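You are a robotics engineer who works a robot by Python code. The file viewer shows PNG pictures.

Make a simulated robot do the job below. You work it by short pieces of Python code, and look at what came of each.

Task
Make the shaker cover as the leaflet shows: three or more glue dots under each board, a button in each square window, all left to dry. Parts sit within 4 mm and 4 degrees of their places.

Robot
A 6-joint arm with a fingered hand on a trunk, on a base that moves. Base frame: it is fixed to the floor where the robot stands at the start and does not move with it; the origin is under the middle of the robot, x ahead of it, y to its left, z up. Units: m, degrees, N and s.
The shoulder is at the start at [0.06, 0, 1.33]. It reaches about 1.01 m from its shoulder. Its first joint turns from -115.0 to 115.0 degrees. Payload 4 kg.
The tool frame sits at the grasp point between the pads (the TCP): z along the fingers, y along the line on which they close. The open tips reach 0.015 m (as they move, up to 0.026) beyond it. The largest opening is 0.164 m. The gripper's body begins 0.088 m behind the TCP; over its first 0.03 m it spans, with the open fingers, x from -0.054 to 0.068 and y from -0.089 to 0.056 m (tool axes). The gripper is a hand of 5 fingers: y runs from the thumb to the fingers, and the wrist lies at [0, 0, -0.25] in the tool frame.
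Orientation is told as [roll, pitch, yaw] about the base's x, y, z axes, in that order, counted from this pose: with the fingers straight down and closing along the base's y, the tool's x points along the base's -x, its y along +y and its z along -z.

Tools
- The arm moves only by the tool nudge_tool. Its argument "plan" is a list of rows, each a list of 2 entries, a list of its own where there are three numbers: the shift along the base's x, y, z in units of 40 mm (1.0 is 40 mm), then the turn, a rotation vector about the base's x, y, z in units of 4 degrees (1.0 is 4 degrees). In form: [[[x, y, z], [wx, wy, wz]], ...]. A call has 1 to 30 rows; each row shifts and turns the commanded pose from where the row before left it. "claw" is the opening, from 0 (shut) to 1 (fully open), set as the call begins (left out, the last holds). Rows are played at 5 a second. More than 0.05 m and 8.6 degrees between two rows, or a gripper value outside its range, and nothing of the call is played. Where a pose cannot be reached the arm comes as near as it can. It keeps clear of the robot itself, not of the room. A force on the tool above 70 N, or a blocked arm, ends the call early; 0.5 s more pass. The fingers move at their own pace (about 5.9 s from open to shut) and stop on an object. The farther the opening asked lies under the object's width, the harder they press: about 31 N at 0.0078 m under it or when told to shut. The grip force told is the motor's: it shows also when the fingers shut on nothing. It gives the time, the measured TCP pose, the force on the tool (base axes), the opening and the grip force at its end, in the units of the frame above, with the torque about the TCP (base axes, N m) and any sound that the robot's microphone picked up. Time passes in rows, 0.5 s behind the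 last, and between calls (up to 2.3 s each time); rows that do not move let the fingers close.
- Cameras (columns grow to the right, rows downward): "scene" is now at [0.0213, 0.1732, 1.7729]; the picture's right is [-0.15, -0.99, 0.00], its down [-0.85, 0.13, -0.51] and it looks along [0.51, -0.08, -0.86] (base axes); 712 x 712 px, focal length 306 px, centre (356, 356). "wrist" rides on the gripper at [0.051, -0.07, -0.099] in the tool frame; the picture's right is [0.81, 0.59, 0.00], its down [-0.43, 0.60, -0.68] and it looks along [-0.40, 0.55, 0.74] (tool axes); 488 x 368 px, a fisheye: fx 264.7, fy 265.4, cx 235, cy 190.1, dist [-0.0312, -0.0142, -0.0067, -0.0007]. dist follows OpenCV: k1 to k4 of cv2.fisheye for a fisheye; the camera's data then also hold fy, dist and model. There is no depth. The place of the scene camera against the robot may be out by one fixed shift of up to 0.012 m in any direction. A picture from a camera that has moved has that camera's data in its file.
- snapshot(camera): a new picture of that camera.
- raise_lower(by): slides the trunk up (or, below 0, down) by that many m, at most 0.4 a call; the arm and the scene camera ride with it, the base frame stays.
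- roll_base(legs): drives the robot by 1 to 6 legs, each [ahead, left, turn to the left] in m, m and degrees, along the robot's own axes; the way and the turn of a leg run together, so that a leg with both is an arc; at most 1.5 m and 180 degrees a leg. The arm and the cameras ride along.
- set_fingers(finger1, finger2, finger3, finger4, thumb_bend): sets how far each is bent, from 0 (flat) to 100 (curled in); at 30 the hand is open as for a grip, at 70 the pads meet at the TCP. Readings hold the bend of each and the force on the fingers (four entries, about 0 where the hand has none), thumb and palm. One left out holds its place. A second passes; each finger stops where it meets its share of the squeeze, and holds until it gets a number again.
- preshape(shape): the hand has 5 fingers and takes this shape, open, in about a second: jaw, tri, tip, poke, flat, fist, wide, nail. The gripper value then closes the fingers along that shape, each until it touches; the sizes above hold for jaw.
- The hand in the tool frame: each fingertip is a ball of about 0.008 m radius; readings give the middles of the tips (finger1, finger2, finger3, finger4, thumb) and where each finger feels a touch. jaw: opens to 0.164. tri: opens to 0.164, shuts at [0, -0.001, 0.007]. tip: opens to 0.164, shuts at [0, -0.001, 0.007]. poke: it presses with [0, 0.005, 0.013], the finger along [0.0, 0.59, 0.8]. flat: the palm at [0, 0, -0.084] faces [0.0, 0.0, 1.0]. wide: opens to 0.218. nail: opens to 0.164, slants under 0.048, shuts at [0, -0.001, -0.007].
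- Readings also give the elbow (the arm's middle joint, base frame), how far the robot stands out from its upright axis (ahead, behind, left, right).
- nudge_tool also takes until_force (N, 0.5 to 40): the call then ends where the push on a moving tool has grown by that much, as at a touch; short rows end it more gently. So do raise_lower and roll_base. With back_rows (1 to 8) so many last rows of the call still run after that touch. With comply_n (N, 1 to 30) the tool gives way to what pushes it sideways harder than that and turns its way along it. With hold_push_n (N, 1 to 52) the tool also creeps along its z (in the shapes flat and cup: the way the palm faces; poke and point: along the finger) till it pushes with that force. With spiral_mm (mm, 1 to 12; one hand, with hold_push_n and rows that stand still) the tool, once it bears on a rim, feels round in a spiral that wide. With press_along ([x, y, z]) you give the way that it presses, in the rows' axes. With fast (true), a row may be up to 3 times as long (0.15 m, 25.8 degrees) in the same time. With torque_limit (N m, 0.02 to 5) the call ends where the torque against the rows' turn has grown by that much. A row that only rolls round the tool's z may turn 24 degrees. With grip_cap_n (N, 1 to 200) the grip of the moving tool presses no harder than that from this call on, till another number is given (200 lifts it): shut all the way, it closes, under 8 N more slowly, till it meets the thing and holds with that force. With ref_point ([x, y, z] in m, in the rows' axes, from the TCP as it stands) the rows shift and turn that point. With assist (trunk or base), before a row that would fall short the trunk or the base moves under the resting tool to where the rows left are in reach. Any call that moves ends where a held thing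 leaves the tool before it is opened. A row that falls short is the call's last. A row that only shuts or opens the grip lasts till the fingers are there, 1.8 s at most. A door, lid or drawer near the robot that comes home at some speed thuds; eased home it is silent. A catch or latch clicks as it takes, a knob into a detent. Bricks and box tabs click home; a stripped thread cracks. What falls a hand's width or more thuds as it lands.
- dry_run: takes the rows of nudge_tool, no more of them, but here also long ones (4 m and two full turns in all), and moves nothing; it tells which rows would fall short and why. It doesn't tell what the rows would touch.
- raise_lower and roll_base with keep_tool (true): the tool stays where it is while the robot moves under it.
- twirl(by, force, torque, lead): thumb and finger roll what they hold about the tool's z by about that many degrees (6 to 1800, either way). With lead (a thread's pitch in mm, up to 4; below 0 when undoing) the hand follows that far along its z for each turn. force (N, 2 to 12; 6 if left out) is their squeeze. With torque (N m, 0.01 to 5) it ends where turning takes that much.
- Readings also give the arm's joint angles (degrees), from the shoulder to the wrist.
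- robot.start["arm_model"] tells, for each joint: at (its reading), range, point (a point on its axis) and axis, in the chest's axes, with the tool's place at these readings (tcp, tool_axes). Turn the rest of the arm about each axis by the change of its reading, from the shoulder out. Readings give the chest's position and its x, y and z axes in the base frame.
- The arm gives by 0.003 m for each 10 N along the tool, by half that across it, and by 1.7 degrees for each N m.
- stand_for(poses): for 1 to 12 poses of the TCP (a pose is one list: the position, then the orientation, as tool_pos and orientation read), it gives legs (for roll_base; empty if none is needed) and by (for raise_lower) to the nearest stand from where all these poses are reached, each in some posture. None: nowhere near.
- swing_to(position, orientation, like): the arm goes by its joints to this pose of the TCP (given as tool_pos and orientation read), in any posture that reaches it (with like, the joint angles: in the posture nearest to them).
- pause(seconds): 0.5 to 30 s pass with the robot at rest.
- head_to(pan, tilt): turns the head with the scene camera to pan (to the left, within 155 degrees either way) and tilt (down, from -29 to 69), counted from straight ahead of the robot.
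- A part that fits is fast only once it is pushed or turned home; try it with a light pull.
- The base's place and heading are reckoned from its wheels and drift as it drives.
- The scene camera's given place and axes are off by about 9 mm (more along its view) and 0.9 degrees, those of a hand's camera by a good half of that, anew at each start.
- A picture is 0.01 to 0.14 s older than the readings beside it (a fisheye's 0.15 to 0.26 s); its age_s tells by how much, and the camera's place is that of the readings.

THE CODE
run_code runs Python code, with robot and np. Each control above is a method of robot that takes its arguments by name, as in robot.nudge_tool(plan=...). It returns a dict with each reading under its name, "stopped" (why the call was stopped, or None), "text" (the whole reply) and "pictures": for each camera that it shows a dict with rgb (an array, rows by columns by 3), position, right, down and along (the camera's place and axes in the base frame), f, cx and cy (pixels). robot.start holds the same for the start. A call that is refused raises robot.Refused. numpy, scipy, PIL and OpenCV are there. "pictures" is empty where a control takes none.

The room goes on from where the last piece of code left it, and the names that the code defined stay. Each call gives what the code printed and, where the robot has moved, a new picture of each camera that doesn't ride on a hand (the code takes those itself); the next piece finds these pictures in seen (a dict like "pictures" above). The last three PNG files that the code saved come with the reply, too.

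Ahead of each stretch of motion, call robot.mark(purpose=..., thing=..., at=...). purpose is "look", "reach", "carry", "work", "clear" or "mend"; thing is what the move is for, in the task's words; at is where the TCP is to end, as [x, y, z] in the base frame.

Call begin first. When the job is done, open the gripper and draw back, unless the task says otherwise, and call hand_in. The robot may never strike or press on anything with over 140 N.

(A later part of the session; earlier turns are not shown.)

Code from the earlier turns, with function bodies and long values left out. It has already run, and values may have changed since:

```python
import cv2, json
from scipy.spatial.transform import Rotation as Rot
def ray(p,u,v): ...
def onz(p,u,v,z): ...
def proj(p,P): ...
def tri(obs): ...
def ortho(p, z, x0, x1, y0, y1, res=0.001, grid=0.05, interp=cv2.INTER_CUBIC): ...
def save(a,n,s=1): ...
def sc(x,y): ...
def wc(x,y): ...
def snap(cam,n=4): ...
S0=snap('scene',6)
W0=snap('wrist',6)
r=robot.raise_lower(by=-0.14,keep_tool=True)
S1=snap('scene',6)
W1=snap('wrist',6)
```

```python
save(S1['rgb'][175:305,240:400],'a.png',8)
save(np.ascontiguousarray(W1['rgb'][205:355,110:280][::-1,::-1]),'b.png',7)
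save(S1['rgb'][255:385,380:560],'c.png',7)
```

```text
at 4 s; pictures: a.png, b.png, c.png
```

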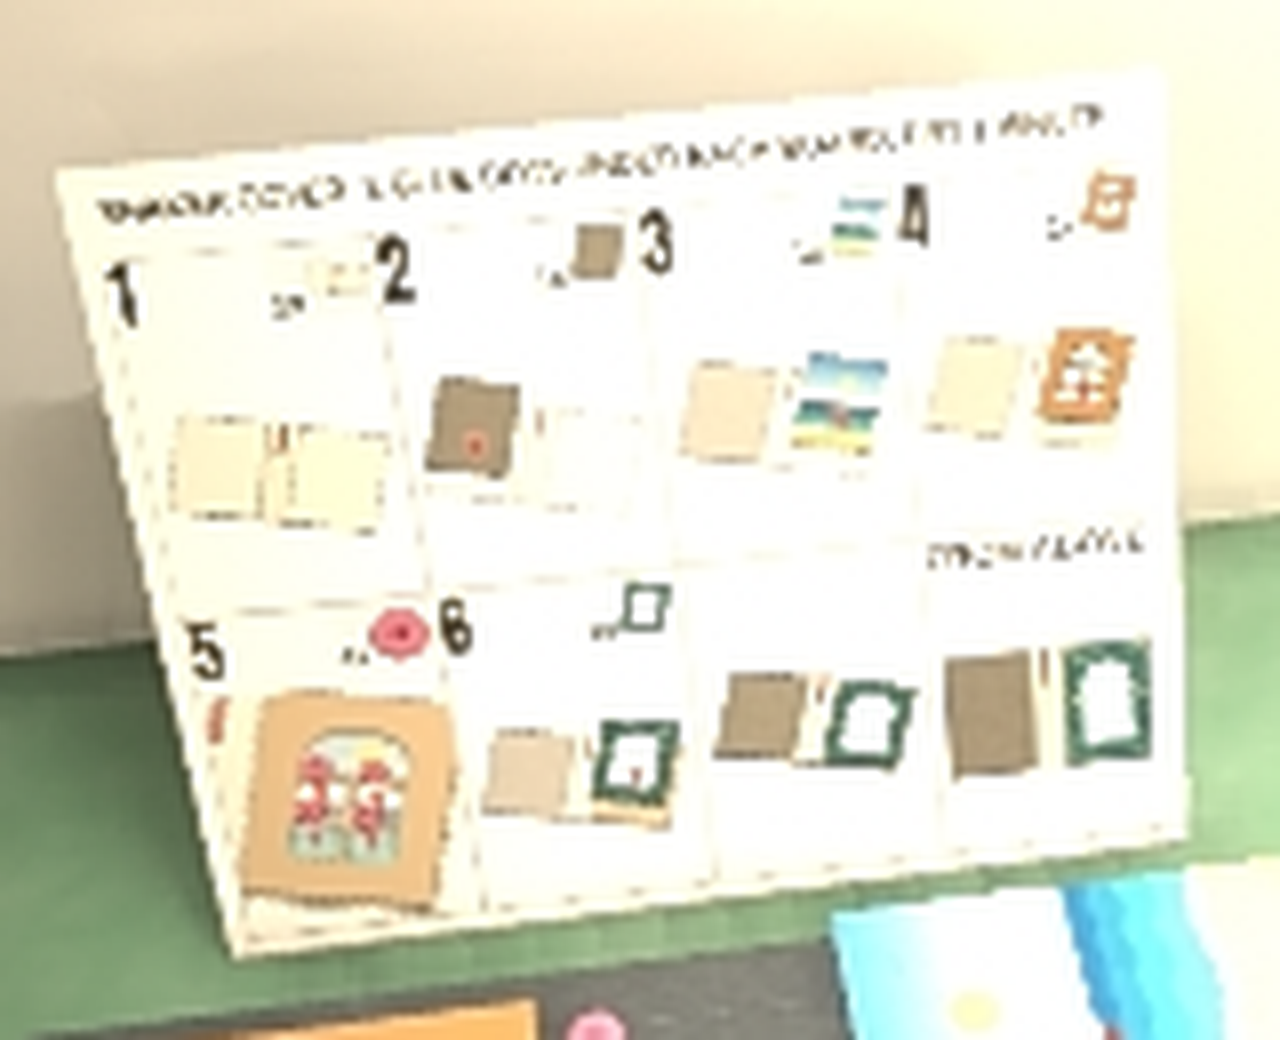

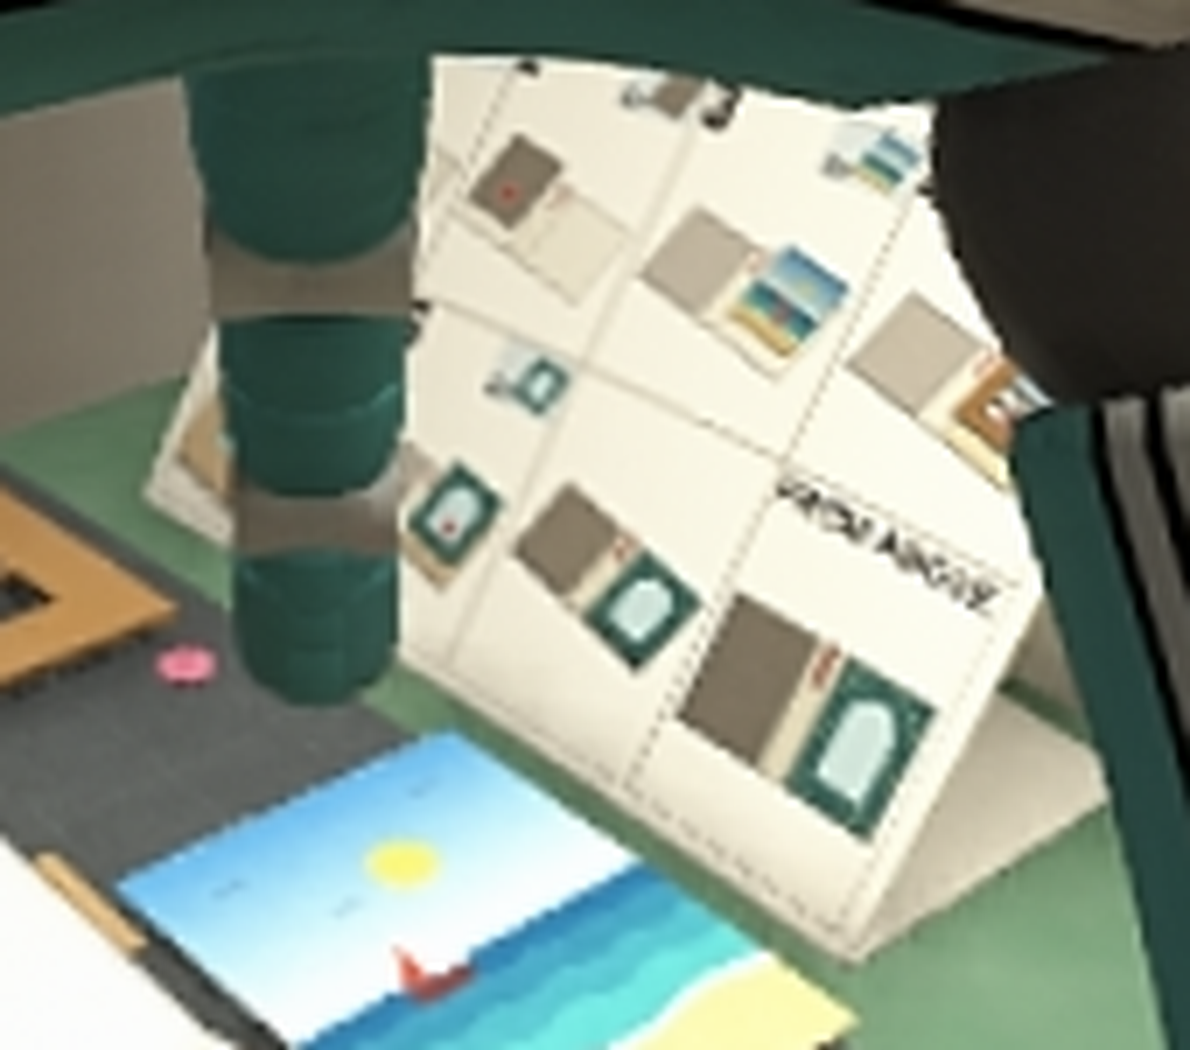

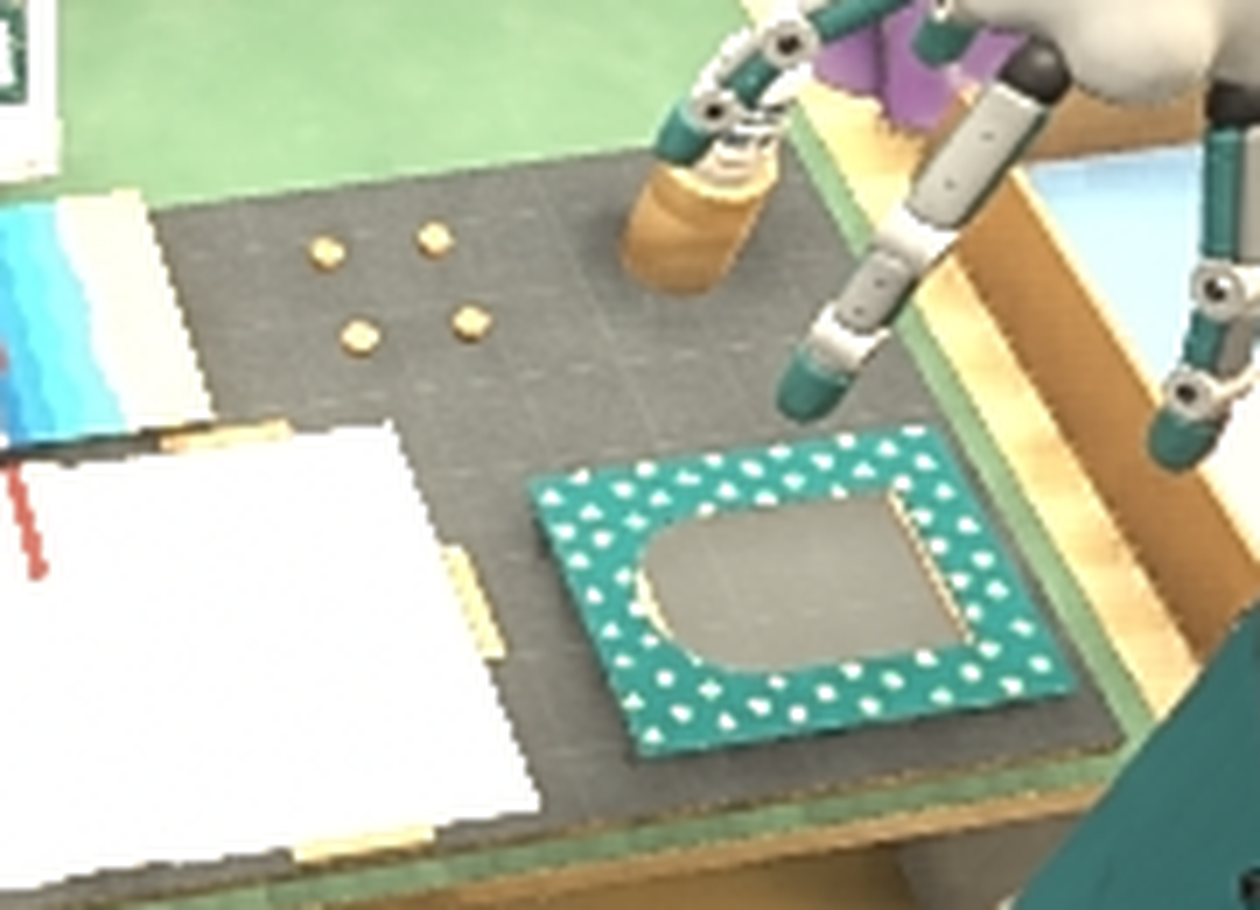

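```python
B=onz(S0,431.4,289.5,0.852); print(B)
for uv in [(434.9,278.1),(438.1,266.1)]:
    zs=np.arange(0.85,1.1,0.001); d=[np.linalg.norm(onz(S0,*uv,z)[:2]-B[:2]) for z in zs]; print(zs[np.argmin(d)],min(d))
R0=np.diag([-1.,1.,-1.])
def Rof(o): return Rot.from_euler('xyz',o,degrees=True).as_matrix()@R0
last=r
def brief(r):
    print('t',r['clock'],'pos',r['tool_pos'],'ori',r['orientation'],'F',r['wrist_force'],'T',r['wrist_torque'],'open',r['opening'],'grip',r['gripper_force'],'ff',r['finger forces'],'bend',r['bend'],'q',r['joint angles'],'stopped',r['stopped'], [l for l in r['text'].split('\n') if l.split(':')[0] not in robot.start.keys()])
from scipy.interpolate import CubicSpline, PchipInterpolator
def path_rows(pts,ori=None,v=0.04,w=7.5,blend=0.03,turn=(0,1),nmin=2,start=None,ori0=None):
    p0=np.array(last['tool_pos'] if start is None else start,float); o0=np.array(last['orientation'] if ori0 is None else ori0,float)
    P=[p0]+[np.array(p,float) for p in pts]
    # rounded polyline
    Q=[P[0]]
    for i in range(1,len(P)-1):
        a,b,c=P[i-1],P[i],P[i+1]
        la,lc=np.linalg.norm(b-a),np.linalg.norm(c-b)
        A=b+(a-b)/la*min(blend,la*0.5); C=b+(c-b)/lc*min(blend,lc*0.5)
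        for t in np.linspace(0,1,12): Q.append((1-t)**2*A+2*t*(1-t)*b+t*t*C)
    Q.append(P[-1]); Q=np.array(Q)
    s=np.r_[0,np.cumsum(np.linalg.norm(np.diff(Q,axis=0),axis=1)+1e-9)]; L=s[-1]
    if ori is None: o1=o0.copy()
    else:
        o1=np.array(ori,float)
    # yaw unwrapped into (-250,110)
    if o0[2]>110: o0[2]-=360
    if o1[2]>110: o1[2]-=360
    u=np.linspace(0,1,400)
    X=np.stack([np.interp(u*L,s,Q[:,k]) for k in range(3)],1)
    f=np.clip((u-turn[0])/(turn[1]-turn[0]),0,1)
    O=o0+(o1-o0)*f[:,None]
    cost=np.r_[0,np.cumsum(np.maximum(np.linalg.norm(np.diff(X,axis=0),axis=1)/v,np.linalg.norm(np.diff(O,axis=0),axis=1)/w)+1e-9)]
    T=cost[-1]
    n=max(nmin,int(np.ceil(T)))
    while True:
        wt=np.minimum(1,np.minimum((np.arange(n)+1)/2.5,(n-np.arange(n))/3.0))
        if T/wt.sum()*wt.max()<=1: break
        n+=1
    c=np.r_[0,np.cumsum(wt)]/wt.sum()*T
    Xs=np.stack([np.interp(c,cost,X[:,k]) for k in range(3)],1); Os=np.stack([np.interp(c,cost,O[:,k]) for k in range(3)],1)
    Rs=Rot.from_euler('xyz',Os,degrees=True)
    return [[list(map(float,(Xs[i+1]-Xs[i])/0.04)),list(map(float,(Rs[i+1]*Rs[i].inv()).as_rotvec(degrees=True)/4))] for i in range(n)]
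def nudge(plan,quiet=False,**kw):
    global last
    last=robot.nudge_tool(plan=plan,**kw)
    if not quiet: brief(last)
    return last
def go(pts,ori=None,v=0.04,w=7.5,blend=0.03,turn=(0,1),nmin=2,quiet=False,**kw):
    rows=path_rows(pts,ori,v,w,blend,turn,nmin)
    assert len(rows)<=30,len(rows)
    return nudge(rows,quiet=quiet,**kw)
rows=path_rows([[0.80,-0.266,1.055]],[0,0,-39])
print(len(rows)); print(robot.dry_run(plan=rows)['text'])
rows=path_rows([[0.80,-0.266,1.055],[0.835,-0.257,1.07],[0.835,-0.257,0.95]],[0,0,-39])
print(len(rows)); print(robot.dry_run(plan=rows)['text'])
```

```text
[ 0.82988887 -0.2590626   0.852     ]
0.915 0.00033392812373279126
0.9750000000000001 0.0012715150867638138
9
every row is in reach
fingertips at the last pose, as now bent (base frame): [[0.716, -0.234, 1.048], [0.805, -0.176, 1.048], [0.887, -0.242, 1.048], [0.848, -0.341, 1.048], [0.743, -0.336, 1.048]]
12
every row is in reach
fingertips at the last pose, as now bent (base frame): [[0.752, -0.225, 0.943], [0.84, -0.167, 0.943], [0.922, -0.233, 0.943], [0.884, -0.332, 0.943], [0.779, -0.327, 0.943]]
at 4 s; pictures: scene
```

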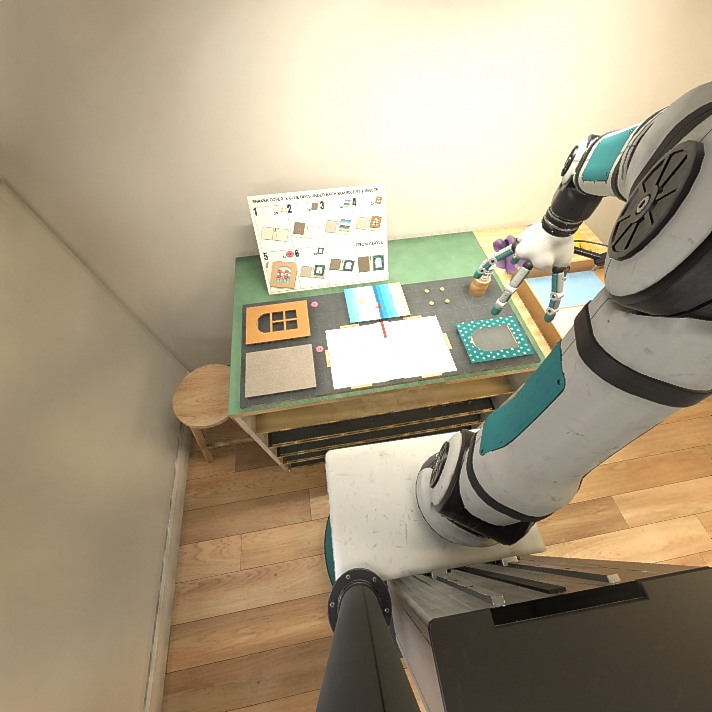

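```python
robot.mark(purpose='reach',thing='glue bottle',at=[0.835,-0.257,0.96])
go([[0.775,-0.255,1.055]],[0,0,-39])
S2=snap('scene',4);W2=snap('wrist',6)
def rot(a): return np.ascontiguousarray(a[::-1,::-1])
save(rot(W2['rgb']),'a.png',2.6)
LOG={'W0':(W0,robot.start),'W1':(W1,r),'W2':(W2,last)}
```

```text
t 7.3 pos [0.7729, -0.2552, 1.0553] ori [0.0, 0.2, -38.9] F [-0.1, 0.2, 0.4] T [0.02, -0.01, 0.01] open 0.164 grip 0.1 ff [0.1, 0.0, 0.0, 0.1, 0.0, 0.0] bend [30.0, 30.0, 30.0, 30.0, 30.0] q [29.9, 40.5, 0.0, 73.1, 0.0, 66.6, -66.5] stopped None ["joints allow a turn about the tool's z of: [230.0, -100.0]"]
at 7 s; pictures: scene, a.png
```

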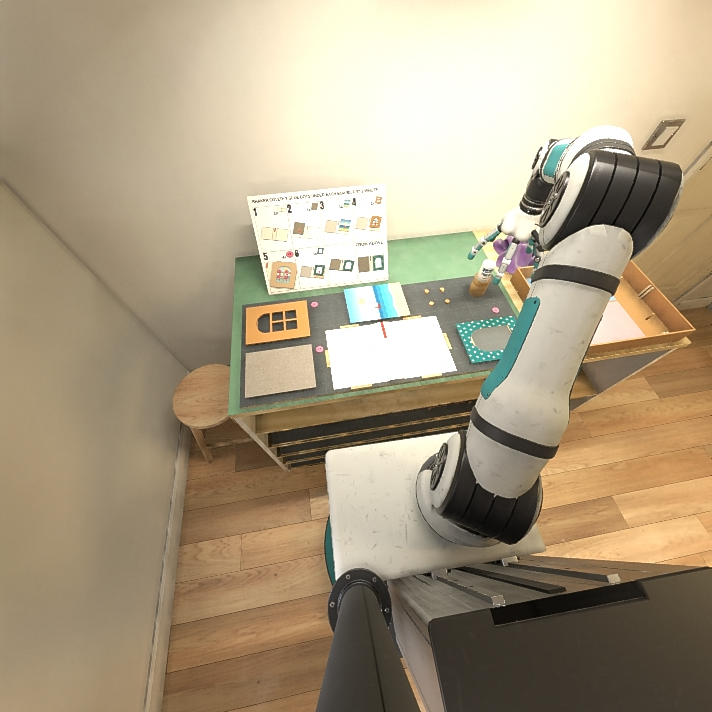

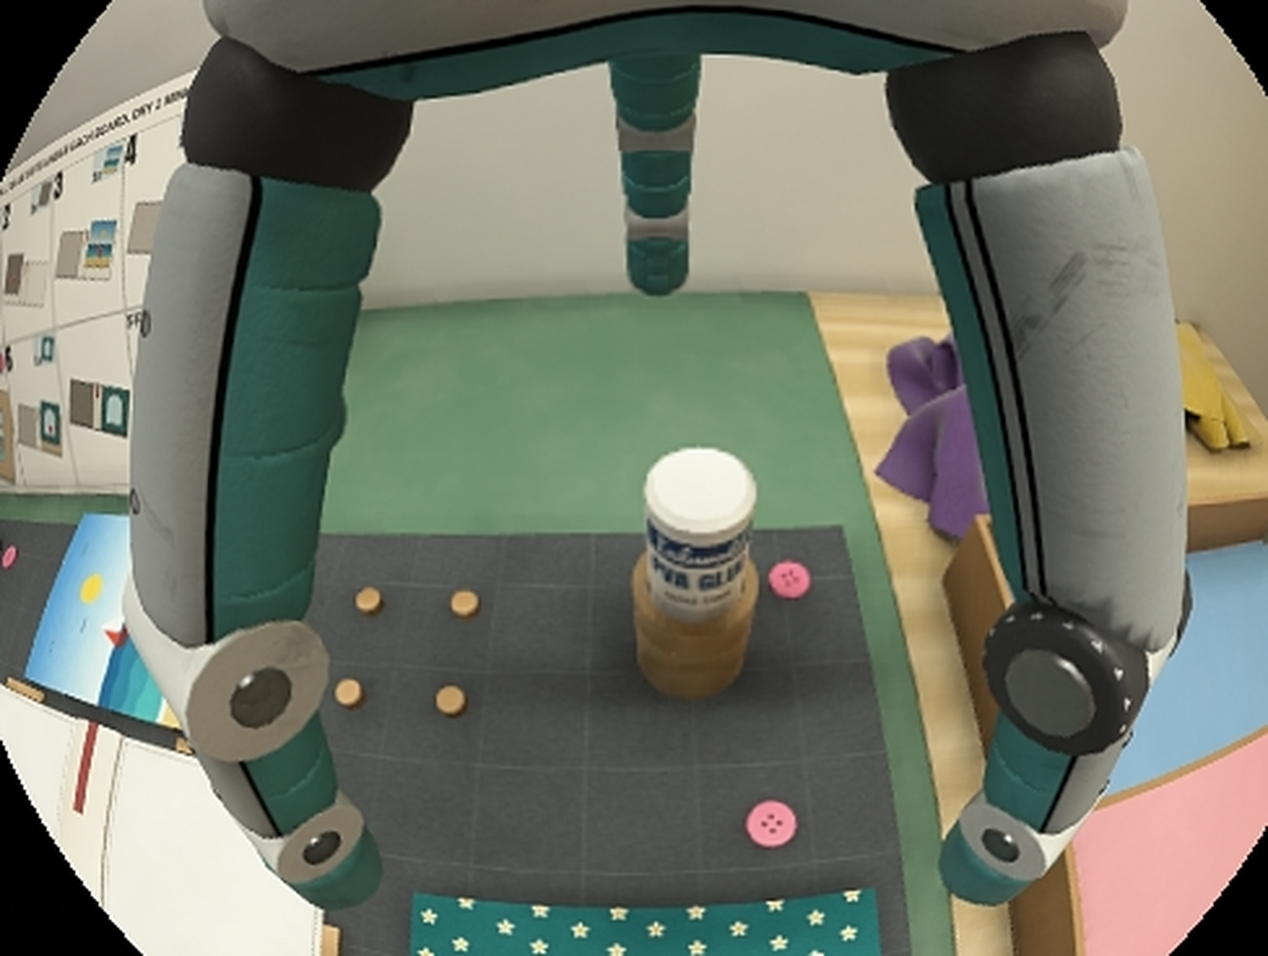

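```python
from scipy.optimize import least_squares
from scipy.ndimage import map_coordinates, gaussian_filter
def corr(p,c):
    # c: 3 shift (camera axes, m), 3 rot (camera axes, rad)
    Rc=np.array([p['right'],p['down'],p['along']]).T
    U,_,Vt=np.linalg.svd(Rc); Rc=U@Vt
    q=dict(p); q['position']=np.array(p['position'])+Rc@c[:3]
    Rn=Rc@Rot.from_rotvec(c[3:6]).as_matrix()
    q['right'],q['down'],q['along']=Rn.T
    return q
def zoom(p,cx,cy,h=20,s=10):
    M=np.array([[1/s,0,cx-h],[0,1/s,cy-h]])
    o=cv2.warpAffine(np.ascontiguousarray(p['rgb']),M,(2*h*s,2*h*s),flags=cv2.INTER_CUBIC|cv2.WARP_INVERSE_MAP)
    return o
def blobs(p,kind):
    a=p['rgb'].astype(int); R,G,B=a[...,0],a[...,1],a[...,2]
    if kind=='pink': m=(R>150)&(R-G>35)&(B>G+3)
    if kind=='peg': m=(R>160)&(R-B>40)&(G>B+15)
    n,lab,st,ce=cv2.connectedComponentsWithStats(m.astype(np.uint8))
    return [(np.round(ce[i],2).tolist(),int(st[i,4])) for i in range(1,n) if 6<st[i,4]<(5000 if kind=='pink' else 110)]
for n,p in dict(S0=S0,S1=S1,W0=W0,W1=W1,W2=W2).items():
    print(n,blobs(p,'pink'))
    pg=proj(p,[[0.815,-0.09,0.858],[0.83,-0.143,0.858],[0.763,-0.105,0.858],[0.778,-0.158,0.858]])
    b=blobs(p,'peg')
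    print('  ',[min(b,key=lambda t:np.linalg.norm(np.array(t[0])-q)) for q in pg])
img=cv2.resize(W2['rgb'],None,fx=3,fy=3,interpolation=cv2.INTER_CUBIC)
Rt=Rof(last['orientation']);T=np.array(last['tool_pos'])
def sphere_outline(p,C,rad,n=40):
    d=C-p['position'];L=np.linalg.norm(d);d=d/L
    e1=np.cross(d,[0.3,0.2,1]);e1/=np.linalg.norm(e1);e2=np.cross(d,e1)
    t=np.linspace(0,2*np.pi,n,endpoint=False)
    return C-d*rad*rad/L+rad*np.sqrt(1-(rad/L)**2)*(np.outer(np.cos(t),e1)+np.outer(np.sin(t),e2))
for t in last['fingertips']:
    for q in proj(W2,sphere_outline(W2,T+Rt@t,0.008)): cv2.circle(img,tuple(np.round((q+0.5)*3-0.5).astype(int)),1,(255,0,0),-1)
save(img,'a.png')
```

```text
S0 [([448.05, 241.37], 19), ([457.45, 253.33], 344), ([471.73, 241.55], 11), ([438.57, 243.86], 7), ([440.89, 250.61], 18), ([476.0, 254.76], 49), ([445.0, 261.6], 30), ([298.95, 328.19], 21), ([315.33, 366.88], 24)]
   [([391.5, 297.0], 12), ([403.77, 293.23], 13), ([398.71, 307.57], 7), ([410.38, 302.38], 13)]
S1 [([509.63, 240.11], 19), ([497.15, 242.31], 13), ([496.12, 248.88], 8), ([289.44, 253.67], 9), ([510.15, 266.76], 84), ([500.55, 264.29], 31), ([520.48, 262.67], 21), ([314.12, 303.96], 26), ([319.29, 348.5], 34)]
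   [([426.19, 290.5], 16), ([441.82, 288.59], 17), ([431.0, 302.5], 16), ([446.88, 300.41], 17)]
W0 [([308.38, 241.79], 34), ([261.71, 270.71], 24)]
   [([140.29, 217.96], 24), ([119.3, 207.6], 20), ([149.46, 204.85], 26), ([127.33, 193.56], 27)]
W1 [([312.16, 234.0], 37), ([252.62, 259.45], 29)]
   [([143.0, 173.5], 34), ([122.24, 155.55], 38), ([161.59, 158.49], 39), ([139.8, 139.11], 44)]
W2 [([190.59, 50.34], 256), ([183.5, 144.5], 165), ([483.96, 153.14], 28)]
   [([345.75, 136.71], 51), ([308.92, 135.66], 61), ([353.56, 101.13], 63), ([314.33, 98.19], 69)]
at 7 s; pictures: a.png
```

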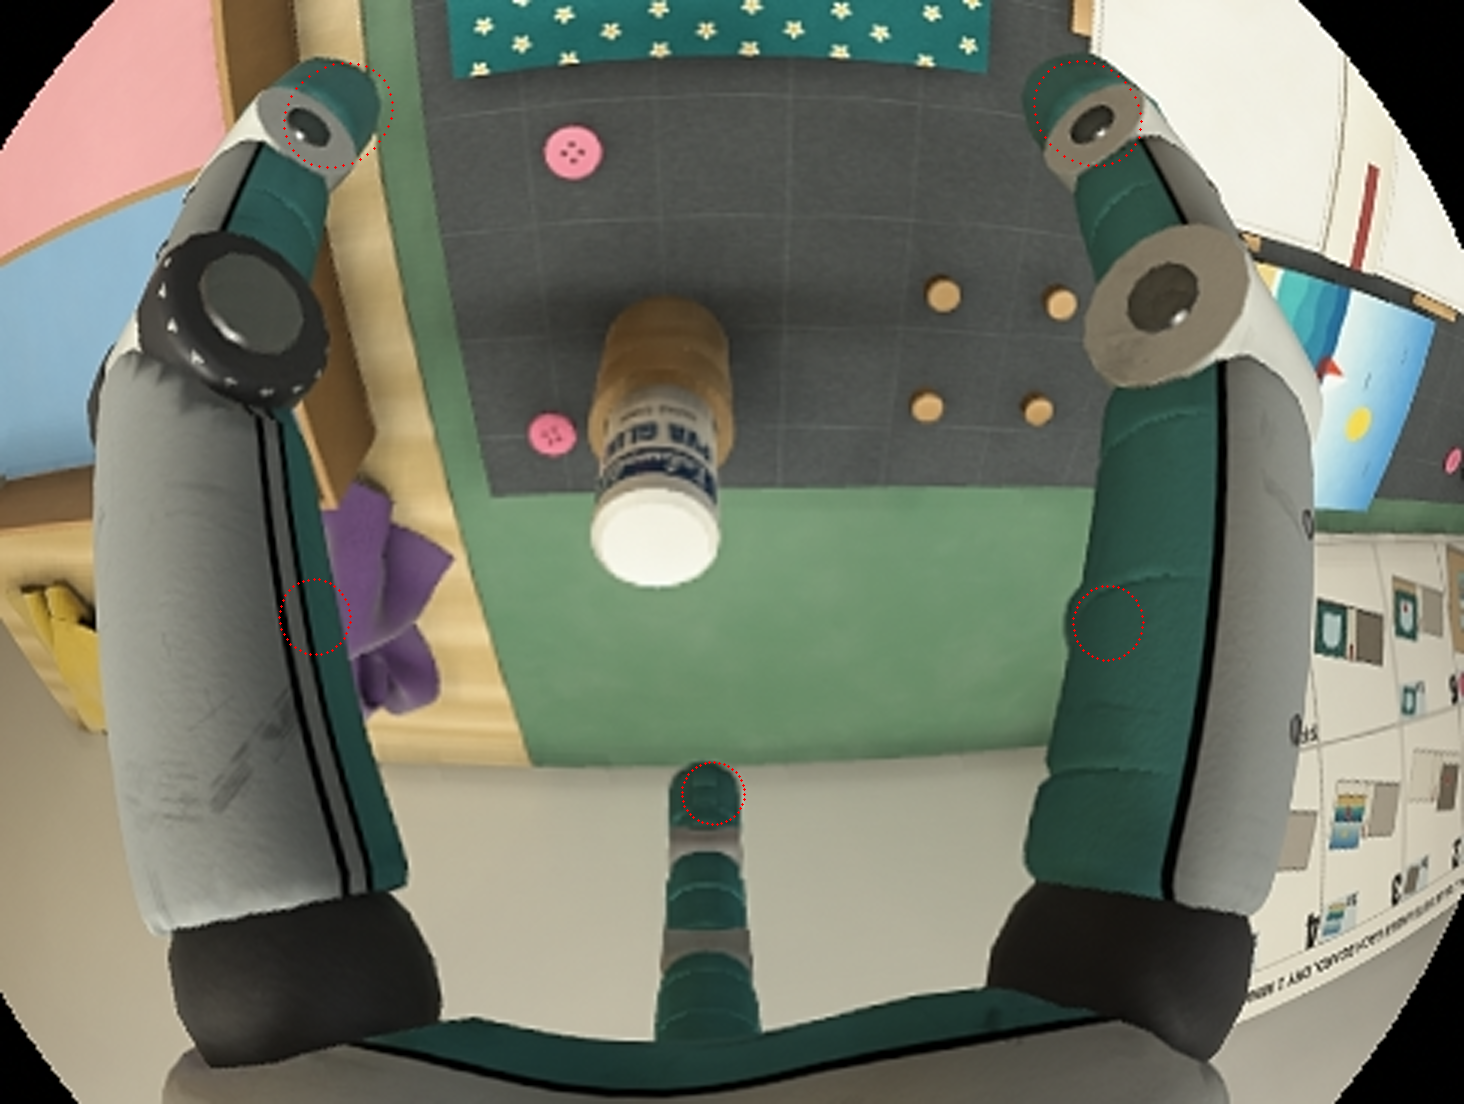

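```python
V=dict(S0=S0,S1=S1,W0=W0,W1=W1,W2=W2)
OBS=[('S0','b1',298.95,328.19),('S0','b2',315.33,366.88),('S1','b1',314.12,303.96),('S1','b2',319.29,348.5),('W0','b2',308.38,241.79),('W0','b1',261.71,270.71),('W1','b2',312.16,234.0),('W1','b1',252.62,259.45),('W2','b1',483.96,153.14),('W2','b3',190.59,50.34),('S0','b3',200+1004/4-.5,190+451/4-.5)]
for n,l in dict(S0=[[391.5,297.0],[403.77,293.23],[398.5,307.2],[410.38,302.38]],S1=[[426.19,290.5],[441.82,288.59],[431.0,302.5],[446.88,300.41]],W0=[[140.29,217.96],[119.3,207.6],[149.46,204.85],[127.33,193.56]],W1=[[143.0,173.5],[122.24,155.55],[161.59,158.49],[139.8,139.11]],W2=[[345.75,136.71],[308.92,135.66],[353.56,101.13],[314.33,98.19]]).items():
    for i,q in enumerate(l): OBS.append((n,'p%d'%i,*q))
tipsW=[T+Rt@np.array(t) for t in last['fingertips']]
TIPOBS=[('W2',tipsW[4],proj(W2,tipsW[4])-[4,0.5]),('W2',tipsW[0],proj(W2,tipsW[0])-[3.3,1.3]),('W2',tipsW[2],proj(W2,tipsW[2])-[2.2,-0.2])]
def shiftview(p,o):
    q=dict(p);Rz=Rot.from_rotvec([0,0,o[2]]).as_matrix()
    q['position']=Rz@p['position']+[o[0],o[1],0]
    for k in('right','down','along'): q[k]=Rz@p[k]
    return q
CAL={'W':np.zeros(6),'S':np.zeros(6)}
def C(p): return corr(p,CAL['W' if p.get('model')=='fisheye' else 'S'])
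def BA():
    global PTS
    names=sorted({o[1] for o in OBS})
    X0=[tri([(V[o[0]],o[2],o[3]) for o in OBS if o[1]==n])[0] for n in names]
    def f(x):
        cw,cs,od=x[:6],x[6:12],x[12:15];X=x[15:].reshape(-1,3)
        cams={n:corr(p,cw if n[0]=='W' else cs) for n,p in V.items()}
        for n in('S0','W0'): cams[n]=shiftview(cams[n],od)
        res=[(proj(cams[o[0]],X[names.index(o[1])])-o[2:])/0.4 for o in OBS]
        res+=[(proj(cams[n],P)-uv)/0.8 for n,P,uv in TIPOBS]
        res+=[cw[:3]/0.003,cw[3:]/0.006,cs[:3]/0.008,cs[3:]/0.01,od/[0.004,0.004,0.006]]
        return np.concatenate(res)
    s=least_squares(f,np.r_[np.zeros(15),np.ravel(X0)],x_scale=0.001)
    sd=np.sqrt(np.diag(np.linalg.inv(s.jac.T@s.jac)))
    print('rms',np.sqrt(np.mean(s.fun**2))); print(np.round(s.x[:15]*1000,1)); print(np.round(sd[:18]*1000,1))
    CAL['W'],CAL['S']=s.x[:6],s.x[6:12]
    PTS=dict(zip(names,s.x[15:].reshape(-1,3)))
    for n in names: print(n,np.round(PTS[n],4))
np.set_printoptions(suppress=True,precision=4,linewidth=160)
BA()
print(tri([(C(W2),656/3-.5,543/3-.5),(C(S0),438.1,266.1)]))
save(np.hstack([zoom(S2,483,278,25,12),zoom(W2,220,148,50,6)]),'a.png')
```

```text
rms 0.4410202377515562
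[  0.4   0.3   0.5   1.7   8.3   6.8  -5.8   1.6   7.5   5.4   4.6 -11.5   3.1   0.6   3. ]
[0.4 0.4 0.4 2.5 2.6 2.1 5.4 4.7 4.9 4.2 4.5 3.5 1.3 1.9 2.4 1.7 3.9 1.9]
b1 [0.7184 0.2807 0.8567]
b2 [0.5486 0.2337 0.8571]
b3 [ 0.7624 -0.3063  0.86  ]
p0 [ 0.8161 -0.084   0.8625]
p1 [ 0.8311 -0.1362  0.8626]
p2 [ 0.7638 -0.0994  0.8628]
p3 [ 0.7793 -0.1512  0.8626]
(array([ 0.836, -0.252,  0.981]), [array([-0. , -1.7]), array([-0.1, -0.4])])
at 7 s; pictures: a.png
```

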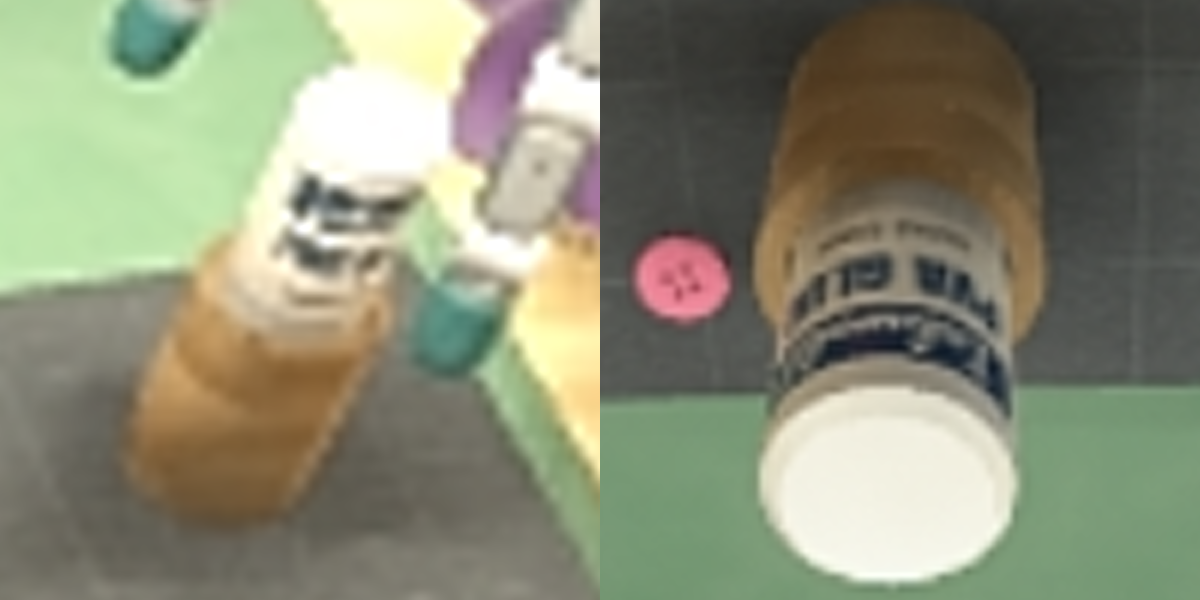

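```python
go([[0.835,-0.252,1.025]],[0,0,-39],claw=0.5,nmin=5)
W3=snap('wrist',6);S3=snap('scene',4);LOG['W3']=(W3,last)
print(last['fingertips'])
save(rot(W3['rgb']),'a.png',2.6)
print(blobs(W3,'pink'),blobs(W3,'peg'))
```

```text
t 8.7 pos [0.8373, -0.253, 1.0264] ori [-0.2, -0.1, -38.9] F [0.6, 0.5, -0.2] T [0.0, 0.01, 0.02] open 0.1021 grip 0.0 ff [0.0, 0.0, 0.1, 0.1, 0.0, 0.0] bend [48.0, 48.0, 48.0, 48.0, 42.0] q [28.2, 53.8, 0.0, 54.4, -0.3, 71.6, -64.6] stopped None ["joints allow a turn about the tool's z of: [230.0, -100.0]"]
[[0.0511, -0.0171, 0.0065], [0.0316, 0.0441, 0.0074], [-0.0314, 0.0426, 0.0072], [-0.0509, -0.017, 0.0071], [0.0, -0.0605, 0.0081]]
[([187.21, 112.32], 214)] [([341.96, 59.2], 98), ([384.0, 66.5], 78), ([260.75, 104.36], 53), ([470.89, 101.56], 9), ([477.16, 122.77], 61), ([129.6, 258.5], 20), ([476.06, 259.06], 34), ([445.65, 265.52], 48), ([450.73, 279.42], 26), ([442.88, 278.88], 8), ([441.5, 291.0], 10), ([438.5, 316.88], 8)]
at 9 s; pictures: scene, a.png
```

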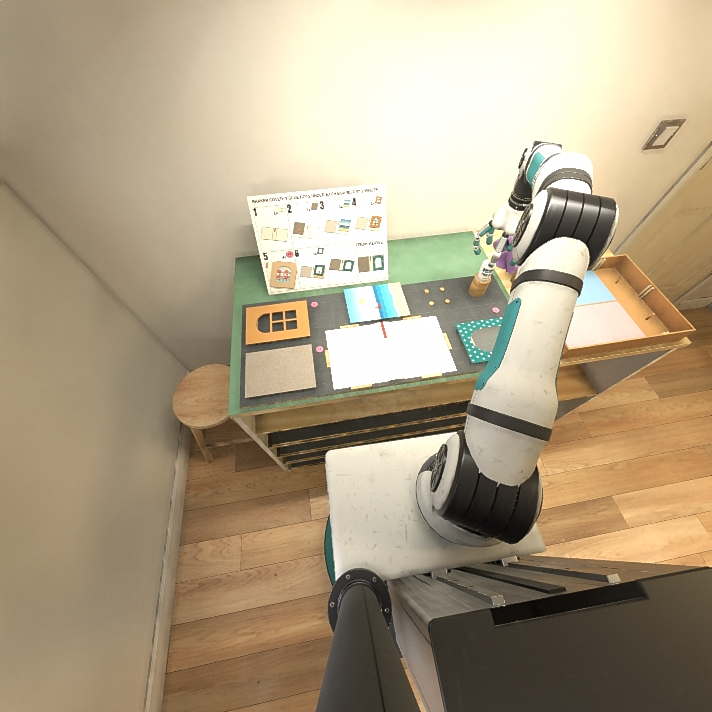

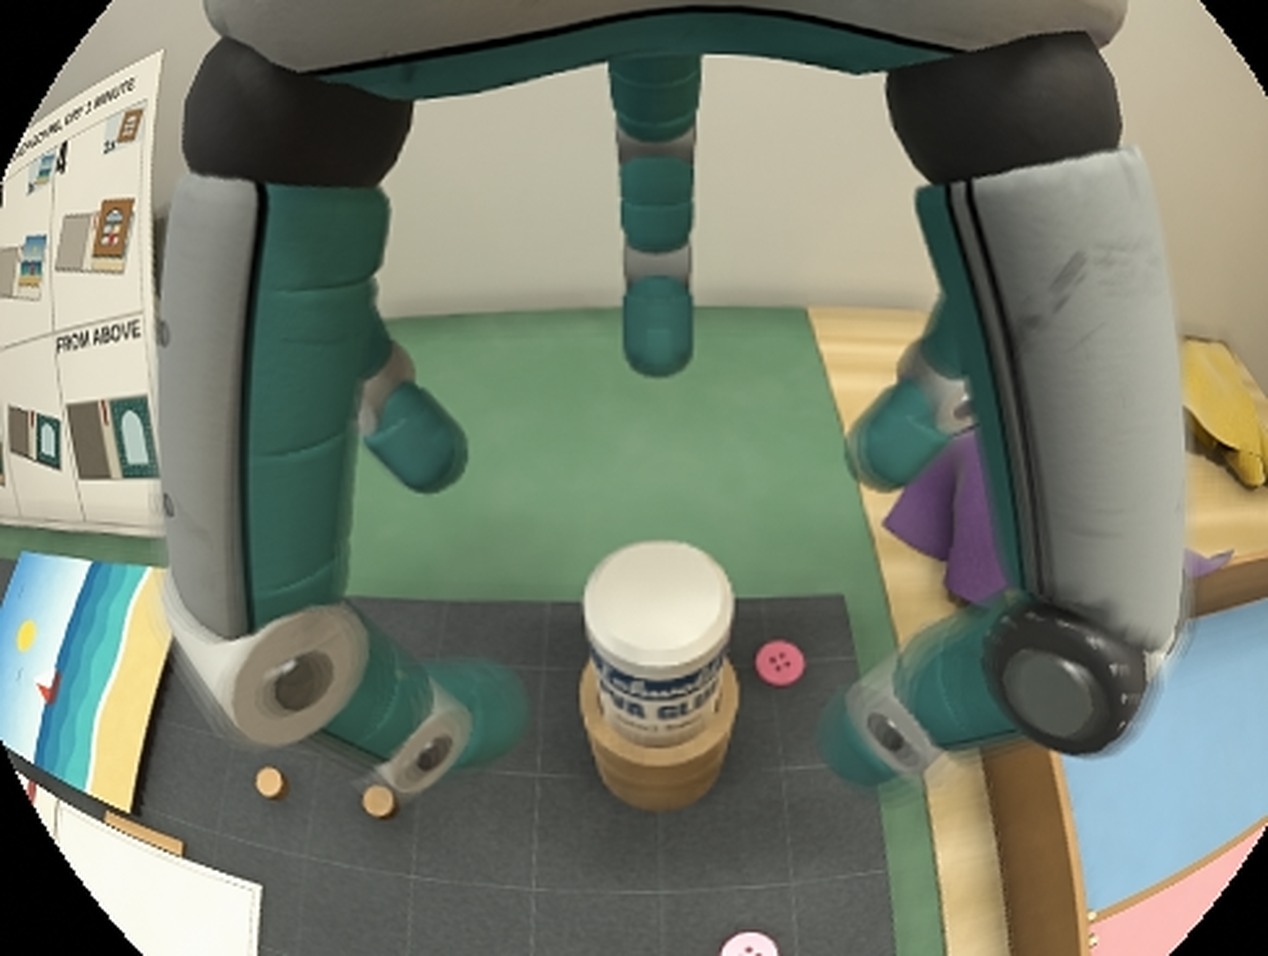

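```python
def camR(p):
    Rc=np.array([p['right'],p['down'],p['along']]).T
    U,_,Vt=np.linalg.svd(Rc); return U@Vt
for n,(p,l) in LOG.items():
    Rt=Rof(l['orientation']); print(n,Rt.T@(p['position']-l['tool_pos']),(Rt.T@camR(p)).T.ravel())
W3=snap('wrist',4); print(W3['position'],LOG['W3'][0]['position'])
print(blobs(W3,'pink'),blobs(W3,'peg')[:3])
save(np.hstack([zoom(W3,235,110,60,6),zoom(W2,220,148,60,6)]),'a.png')
```

```text
W0 [ 0.0506 -0.0709 -0.1001] [ 0.809   0.5878  0.0037 -0.4306  0.5969 -0.677  -0.4001  0.5461  0.736 ]
W1 [ 0.0491 -0.0697 -0.0986] [ 0.8097  0.5869  0.0004 -0.4314  0.5958 -0.6774 -0.3978  0.5483  0.7356]
W2 [ 0.0485 -0.069  -0.0997] [ 0.8098  0.5867  0.0016 -0.4315  0.5974 -0.676  -0.3976  0.5467  0.7369]
W3 [ 0.0503 -0.0704 -0.0977] [ 0.8093  0.5875  0.0004 -0.432   0.5956 -0.6772 -0.398   0.5479  0.7358]
[ 0.754  -0.2758  1.1243] [ 0.754  -0.2758  1.1243]
[([187.17, 112.31], 213)] [([341.93, 59.25], 99), ([384.0, 66.5], 78), ([260.85, 104.68], 47)]
at 9 s; pictures: a.png
```

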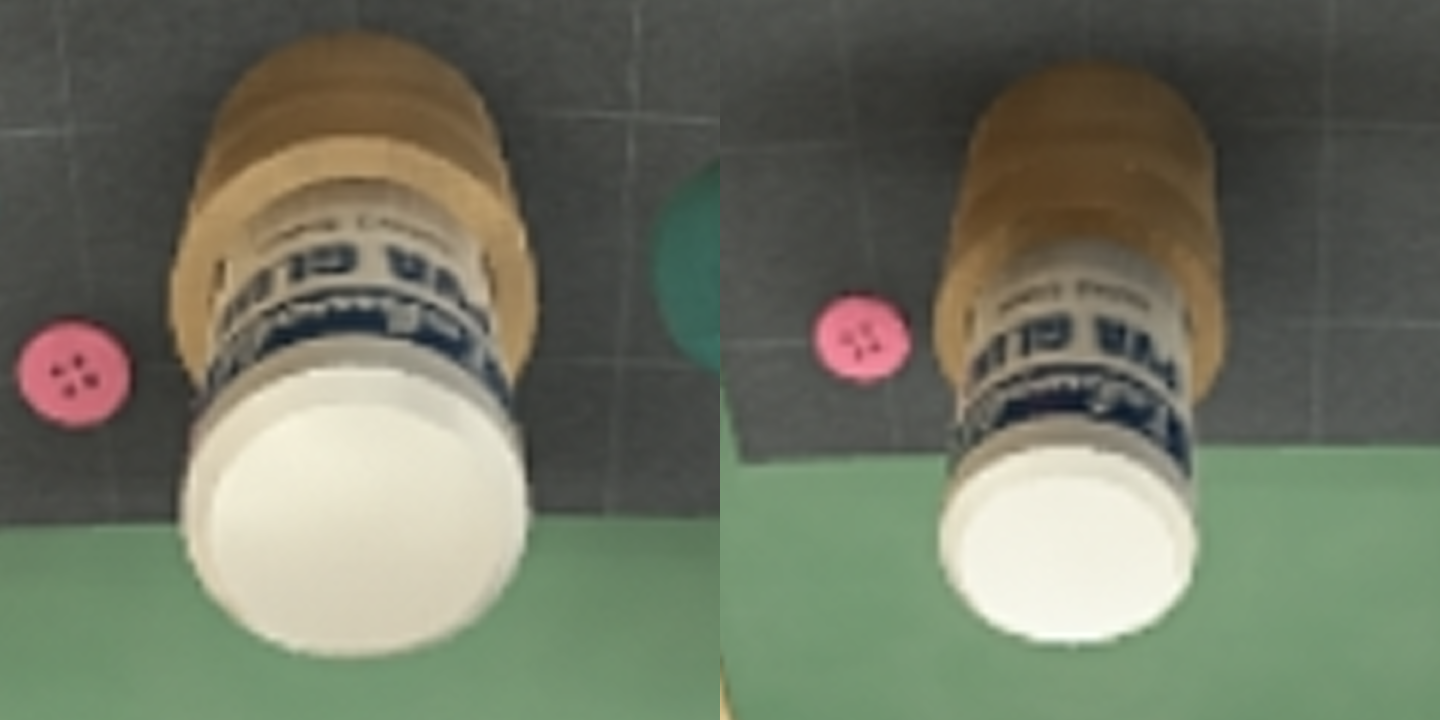

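```python
_r=np.array([0.809017,0.587785,0]);_a=np.array([-0.3978,0.5475,0.7362]);_a/=np.linalg.norm(_a)
RM=np.array([_r,np.cross(_a,_r),_a]).T; PM=np.array([0.0507,-0.0698,-0.099])
def tcp_of(p):
    Rt=camR(p)@RM.T
    return p['position']-Rt@PM, Rot.from_matrix(Rt@R0.T).as_euler('xyz',degrees=True)
def cur(): return tcp_of(robot.snapshot(camera='wrist')['pictures']['wrist'])
for p in (W0,W1,W2,W3): print(tcp_of(p))
V['W3']=W3
OBS+=[('W3','b4',187.17,112.31),('W2','b4',183.5,144.5),('W3','p1',341.93,59.25),('W3','p0',384.0,66.5)]
OBS+=[('W3','top',175+354/6,50+527/6),('W2','top',160+(1069-720)/6,88+558/6)]
BA()
print(tri([(C(W3),175+353/6,50+300/6),(C(W2),160+(1080-720)/6,88+322/6),(C(S2),458+292/12,253+296/12)]))
for z in (0.915,0.92,0.925):
    a,b,c=[onz(C(W3),175+u/6,50+v/6,z) for u,v in [(168,300),(538,300),(355,136)]]
    print(z,(a+b)/2,np.linalg.norm(a-b),c+np.linalg.norm(a-b)/2*np.array([0.966,0.259,0]))
print(onz(C(W3),175+355/6,50+32/6,0.853))
a,b=[onz(C(W3),175+u/6,50+v/6,0.98) for u,v in [(181,512),(529,512)]];print(np.linalg.norm(a-b))
```

```text
(array([ 0.4387, -0.2436,  1.144 ]), array([-0.0098,  0.0208, -0.002 ]))
(array([ 0.5787, -0.2233,  1.1429]), array([ 0.0283,  0.0497, 14.666 ]))
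(array([ 0.775 , -0.2561,  1.0559]), array([ -0.1011,   0.1579, -38.8258]))
(array([ 0.8373, -0.2537,  1.0252]), array([ -0.1836,  -0.1371, -38.8763]))
rms 6.717020248946887
[ 13.5  11.    3.1  91.  -85.5 -40.3  78.6 -79.3  92.3 -59.5  45.5 -62.3  43.3  -5.1  26.5]
[0.4 0.4 0.5 2.2 1.9 2.1 4.7 4.  3.9 4.3 4.5 3.4 0.7 1.7 2.4 1.3 2.1 1.7]
b1 [0.715  0.1485 0.8765]
b2 [0.5717 0.1036 0.886 ]
b3 [ 0.7279 -0.3027  0.9874]
b4 [ 0.8921 -0.3206  0.8298]
p0 [ 0.7633 -0.166   0.9526]
p1 [ 0.7702 -0.2033  0.9645]
p2 [ 0.737  -0.1671  0.9404]
p3 [ 0.7459 -0.2062  0.949 ]
top [ 0.845  -0.2585  0.9608]
(array([ 0.784 , -0.2709,  1.0154]), [array([-11.1, -35.3]), array([-8.6, 10. ]), array([-4.8, -2.9])])
0.915 [ 0.8325 -0.2648  0.915 ] 0.05242547178037361 [ 0.8346 -0.2631  0.915 ]
0.92 [ 0.8308 -0.2647  0.92  ] 0.051202769917915794 [ 0.8328 -0.263   0.92  ]
0.925 [ 0.8291 -0.2646  0.925 ] 0.04998006805545801 [ 0.8311 -0.2629  0.925 ]
[ 0.8047 -0.2773  0.853 ]
0.036603693241960604
at 9 s; pictures: none, as the robot has not moved
```

```python
OBS=[o for o in OBS if not(o[0]=='W3' and o[1] in('p0','p1'))]+[('W3','p3',341.93,59.25),('W3','p2',384.0,66.5)]
BA()
print(tri([(C(W3),175+353/6,50+300/6),(C(W2),160+(1080-720)/6,88+322/6),(C(S2),458+292/12,253+296/12)]))
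for z in (0.915,0.92,0.925):
    a,b,c=[onz(C(W3),175+u/6,50+v/6,z) for u,v in [(168,300),(538,300),(355,136)]]
    print(z,(a+b)/2,np.linalg.norm(a-b),c+np.linalg.norm(a-b)/2*np.array([0.966,0.259,0]))
print(onz(C(W3),175+355/6,50+32/6,0.853))
a,b=[onz(C(W3),175+u/6,50+v/6,0.98) for u,v in [(181,512),(529,512)]];print(np.linalg.norm(a-b))
```

```text
rms 0.46808933685858367
[  0.6   0.4   0.6   2.2   6.6   7.4  -5.8   1.1   8.3   5.5   5.5 -10.7   3.2   0.8   3.2]
[0.4 0.4 0.4 2.1 2.  1.9 5.2 4.5 4.7 4.1 4.4 3.3 1.  1.9 2.3 1.6 3.  1.8]
b1 [0.7192 0.2798 0.8566]
b2 [0.5495 0.233  0.857 ]
b3 [ 0.7621 -0.3065  0.861 ]
b4 [ 0.8866 -0.2919  0.8639]
p0 [ 0.8162 -0.0848  0.863 ]
p1 [ 0.8309 -0.137   0.8632]
p2 [ 0.7641 -0.1     0.863 ]
p3 [ 0.7793 -0.1519  0.863 ]
top [ 0.837  -0.2524  0.9826]
(array([ 0.8373, -0.2525,  0.9198]), [array([ 0. , -0.4]), array([-0.1,  0.5]), array([-0. ,  0.1])])
0.915 [ 0.8393 -0.252   0.915 ] 0.052279107352681285 [ 0.8409 -0.2512  0.915 ]
0.92 [ 0.8372 -0.2525  0.92  ] 0.0510294048986377 [ 0.8388 -0.2518  0.92  ]
0.925 [ 0.8352 -0.2531  0.925 ] 0.04977970244459415 [ 0.8368 -0.2524  0.925 ]
[ 0.8149 -0.258   0.853 ]
0.0366109910747964
at 9 s; pictures: none, as the robot has not moved
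```

```python
EST={'p':np.array([0.8373,-0.2533,1.0257]),'o':np.array([0,0,-38.9])}
def upd(plan,res):
    global WL
    WL=robot.snapshot(camera='wrist')['pictures']['wrist']
    cp,co=tcp_of(WL)
    m=(cp+np.array(res['tool_pos']))/2
    d=np.sum([r[0] for r in plan],0)*0.04 if plan else np.zeros(3)
    R=Rot.from_euler('xyz',EST['o'],degrees=True)
    for r_ in plan: R=Rot.from_rotvec(np.array(r_[1])*4,degrees=True)*R
    pred=EST['p']+d
    if res['stopped'] or np.linalg.norm(pred-m)>0.004: EST['p']=m
    else: EST['p']=pred+(0.6 if np.linalg.norm(d)>0.1 else 0.35)*(m-pred)
    Rm=Rot.from_euler('xyz',co,degrees=True)
    e=(Rm*R.inv()).as_rotvec(degrees=True)
    EST['o']=(Rm if np.linalg.norm(e)>1 else Rot.from_rotvec(e*0.25,degrees=True)*R).as_euler('xyz',degrees=True)
    return pred,cp,co
def nudge(plan,quiet=False,**kw):
    global last
    last=robot.nudge_tool(plan=plan,**kw)
    pred,cp,co=upd(plan,last)
    if not quiet: brief(last); print('   pred',pred,'cam',cp,np.round(co,2),'est',EST['p'])
    return last
def brief(r):
    print('t',r['clock'],'pos',r['tool_pos'],'ori',r['orientation'],'F',r['wrist_force'],'T',r['wrist_torque'],'open',r['opening'],'grip',r['gripper_force'],'ff',r['finger forces'],'bend',r['bend'],'q',r['joint angles'],'stopped',r['stopped'], [l for l in r['text'].split('\n') if l.split(':')[0] not in robot.start.keys() and not l.startswith('joints allow')])
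ZERO=[[0,0,0],[0,0,0]]
def go(pts,ori=None,v=0.04,w=7.5,blend=0.03,turn=(0,1),nmin=2,quiet=False,still=0,pre=0,**kw):
    rows=[ZERO]*pre+path_rows(pts,ori,v,w,blend,turn,nmin,start=EST['p'],ori0=EST['o'])+[ZERO]*still
    assert len(rows)<=30,len(rows)
    return nudge(rows,quiet=quiet,**kw)
go([[0.837,-0.2525,0.957]],claw=0.36,v=0.025)
print(last['fingertips'])
W4=snap('wrist',2)
nudge([ZERO]*12,claw=0.0,grip_cap_n=8)
print(last['fingertips'])
W5=snap('wrist',2)
save(np.hstack([rot(W4['rgb']),rot(W5['rgb'])]),'a.png',1.6)
```

```text
t 10.2 pos [0.8373, -0.25, 0.9564] ori [-0.2, -0.1, -38.9] F [-0.5, 0.3, 0.3] T [-0.01, -0.02, -0.01] open 0.0588 grip 0.0 ff [0.1, 0.0, 0.0, 0.1, 0.0, 0.0] bend [56.0, 56.0, 56.0, 56.0, 56.0] q [28.1, 58.1, 0.0, 57.0, -0.3, 64.7, -64.5] stopped None []
   pred [ 0.837  -0.2525  0.957 ] cam [ 0.8367 -0.2528  0.9565] [ -0.2   -0.29 -38.84] est [ 0.837  -0.2521  0.9568]
[[0.0345, -0.0112, 0.0074], [0.0214, 0.0301, 0.007], [-0.0222, 0.0306, 0.0063], [-0.0351, -0.0122, 0.0071], [0.0001, -0.0382, 0.007]]
t 14.3 pos [0.8371, -0.2503, 0.9565] ori [-0.2, -0.1, -38.9] F [-0.4, -0.2, -0.7] T [-0.01, -0.02, 0.04] open 0.0321 grip 5.4 ff [5.2, 5.8, 5.0, 5.2, 4.1, 0.0] bend [64.0, 62.0, 60.0, 61.0, 63.0] q [28.1, 58.0, 0.0, 57.1, -0.3, 64.6, -64.5] stopped None ['mean force: [0.32, 0.11, 0.04]', 'touch: [[0.0139, -0.0028, 0.006], [0.0092, 0.0157, 0.0069], [-0.0149, 0.0175, 0.006], [-0.0206, -0.0059, 0.0067], [-0.0012, -0.0162, 0.0066]]']
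   pred [ 0.837  -0.2521  0.9568] cam [ 0.8366 -0.2532  0.9567] [ -0.19  -0.3  -38.84] est [ 0.8369 -0.252   0.9567]
[[0.0195, -0.0056, 0.0062], [0.0142, 0.0198, 0.0066], [-0.0175, 0.0247, 0.0072], [-0.0256, -0.0088, 0.0075], [0.0002, -0.022, 0.006]]
at 14 s; pictures: scene, a.png
```

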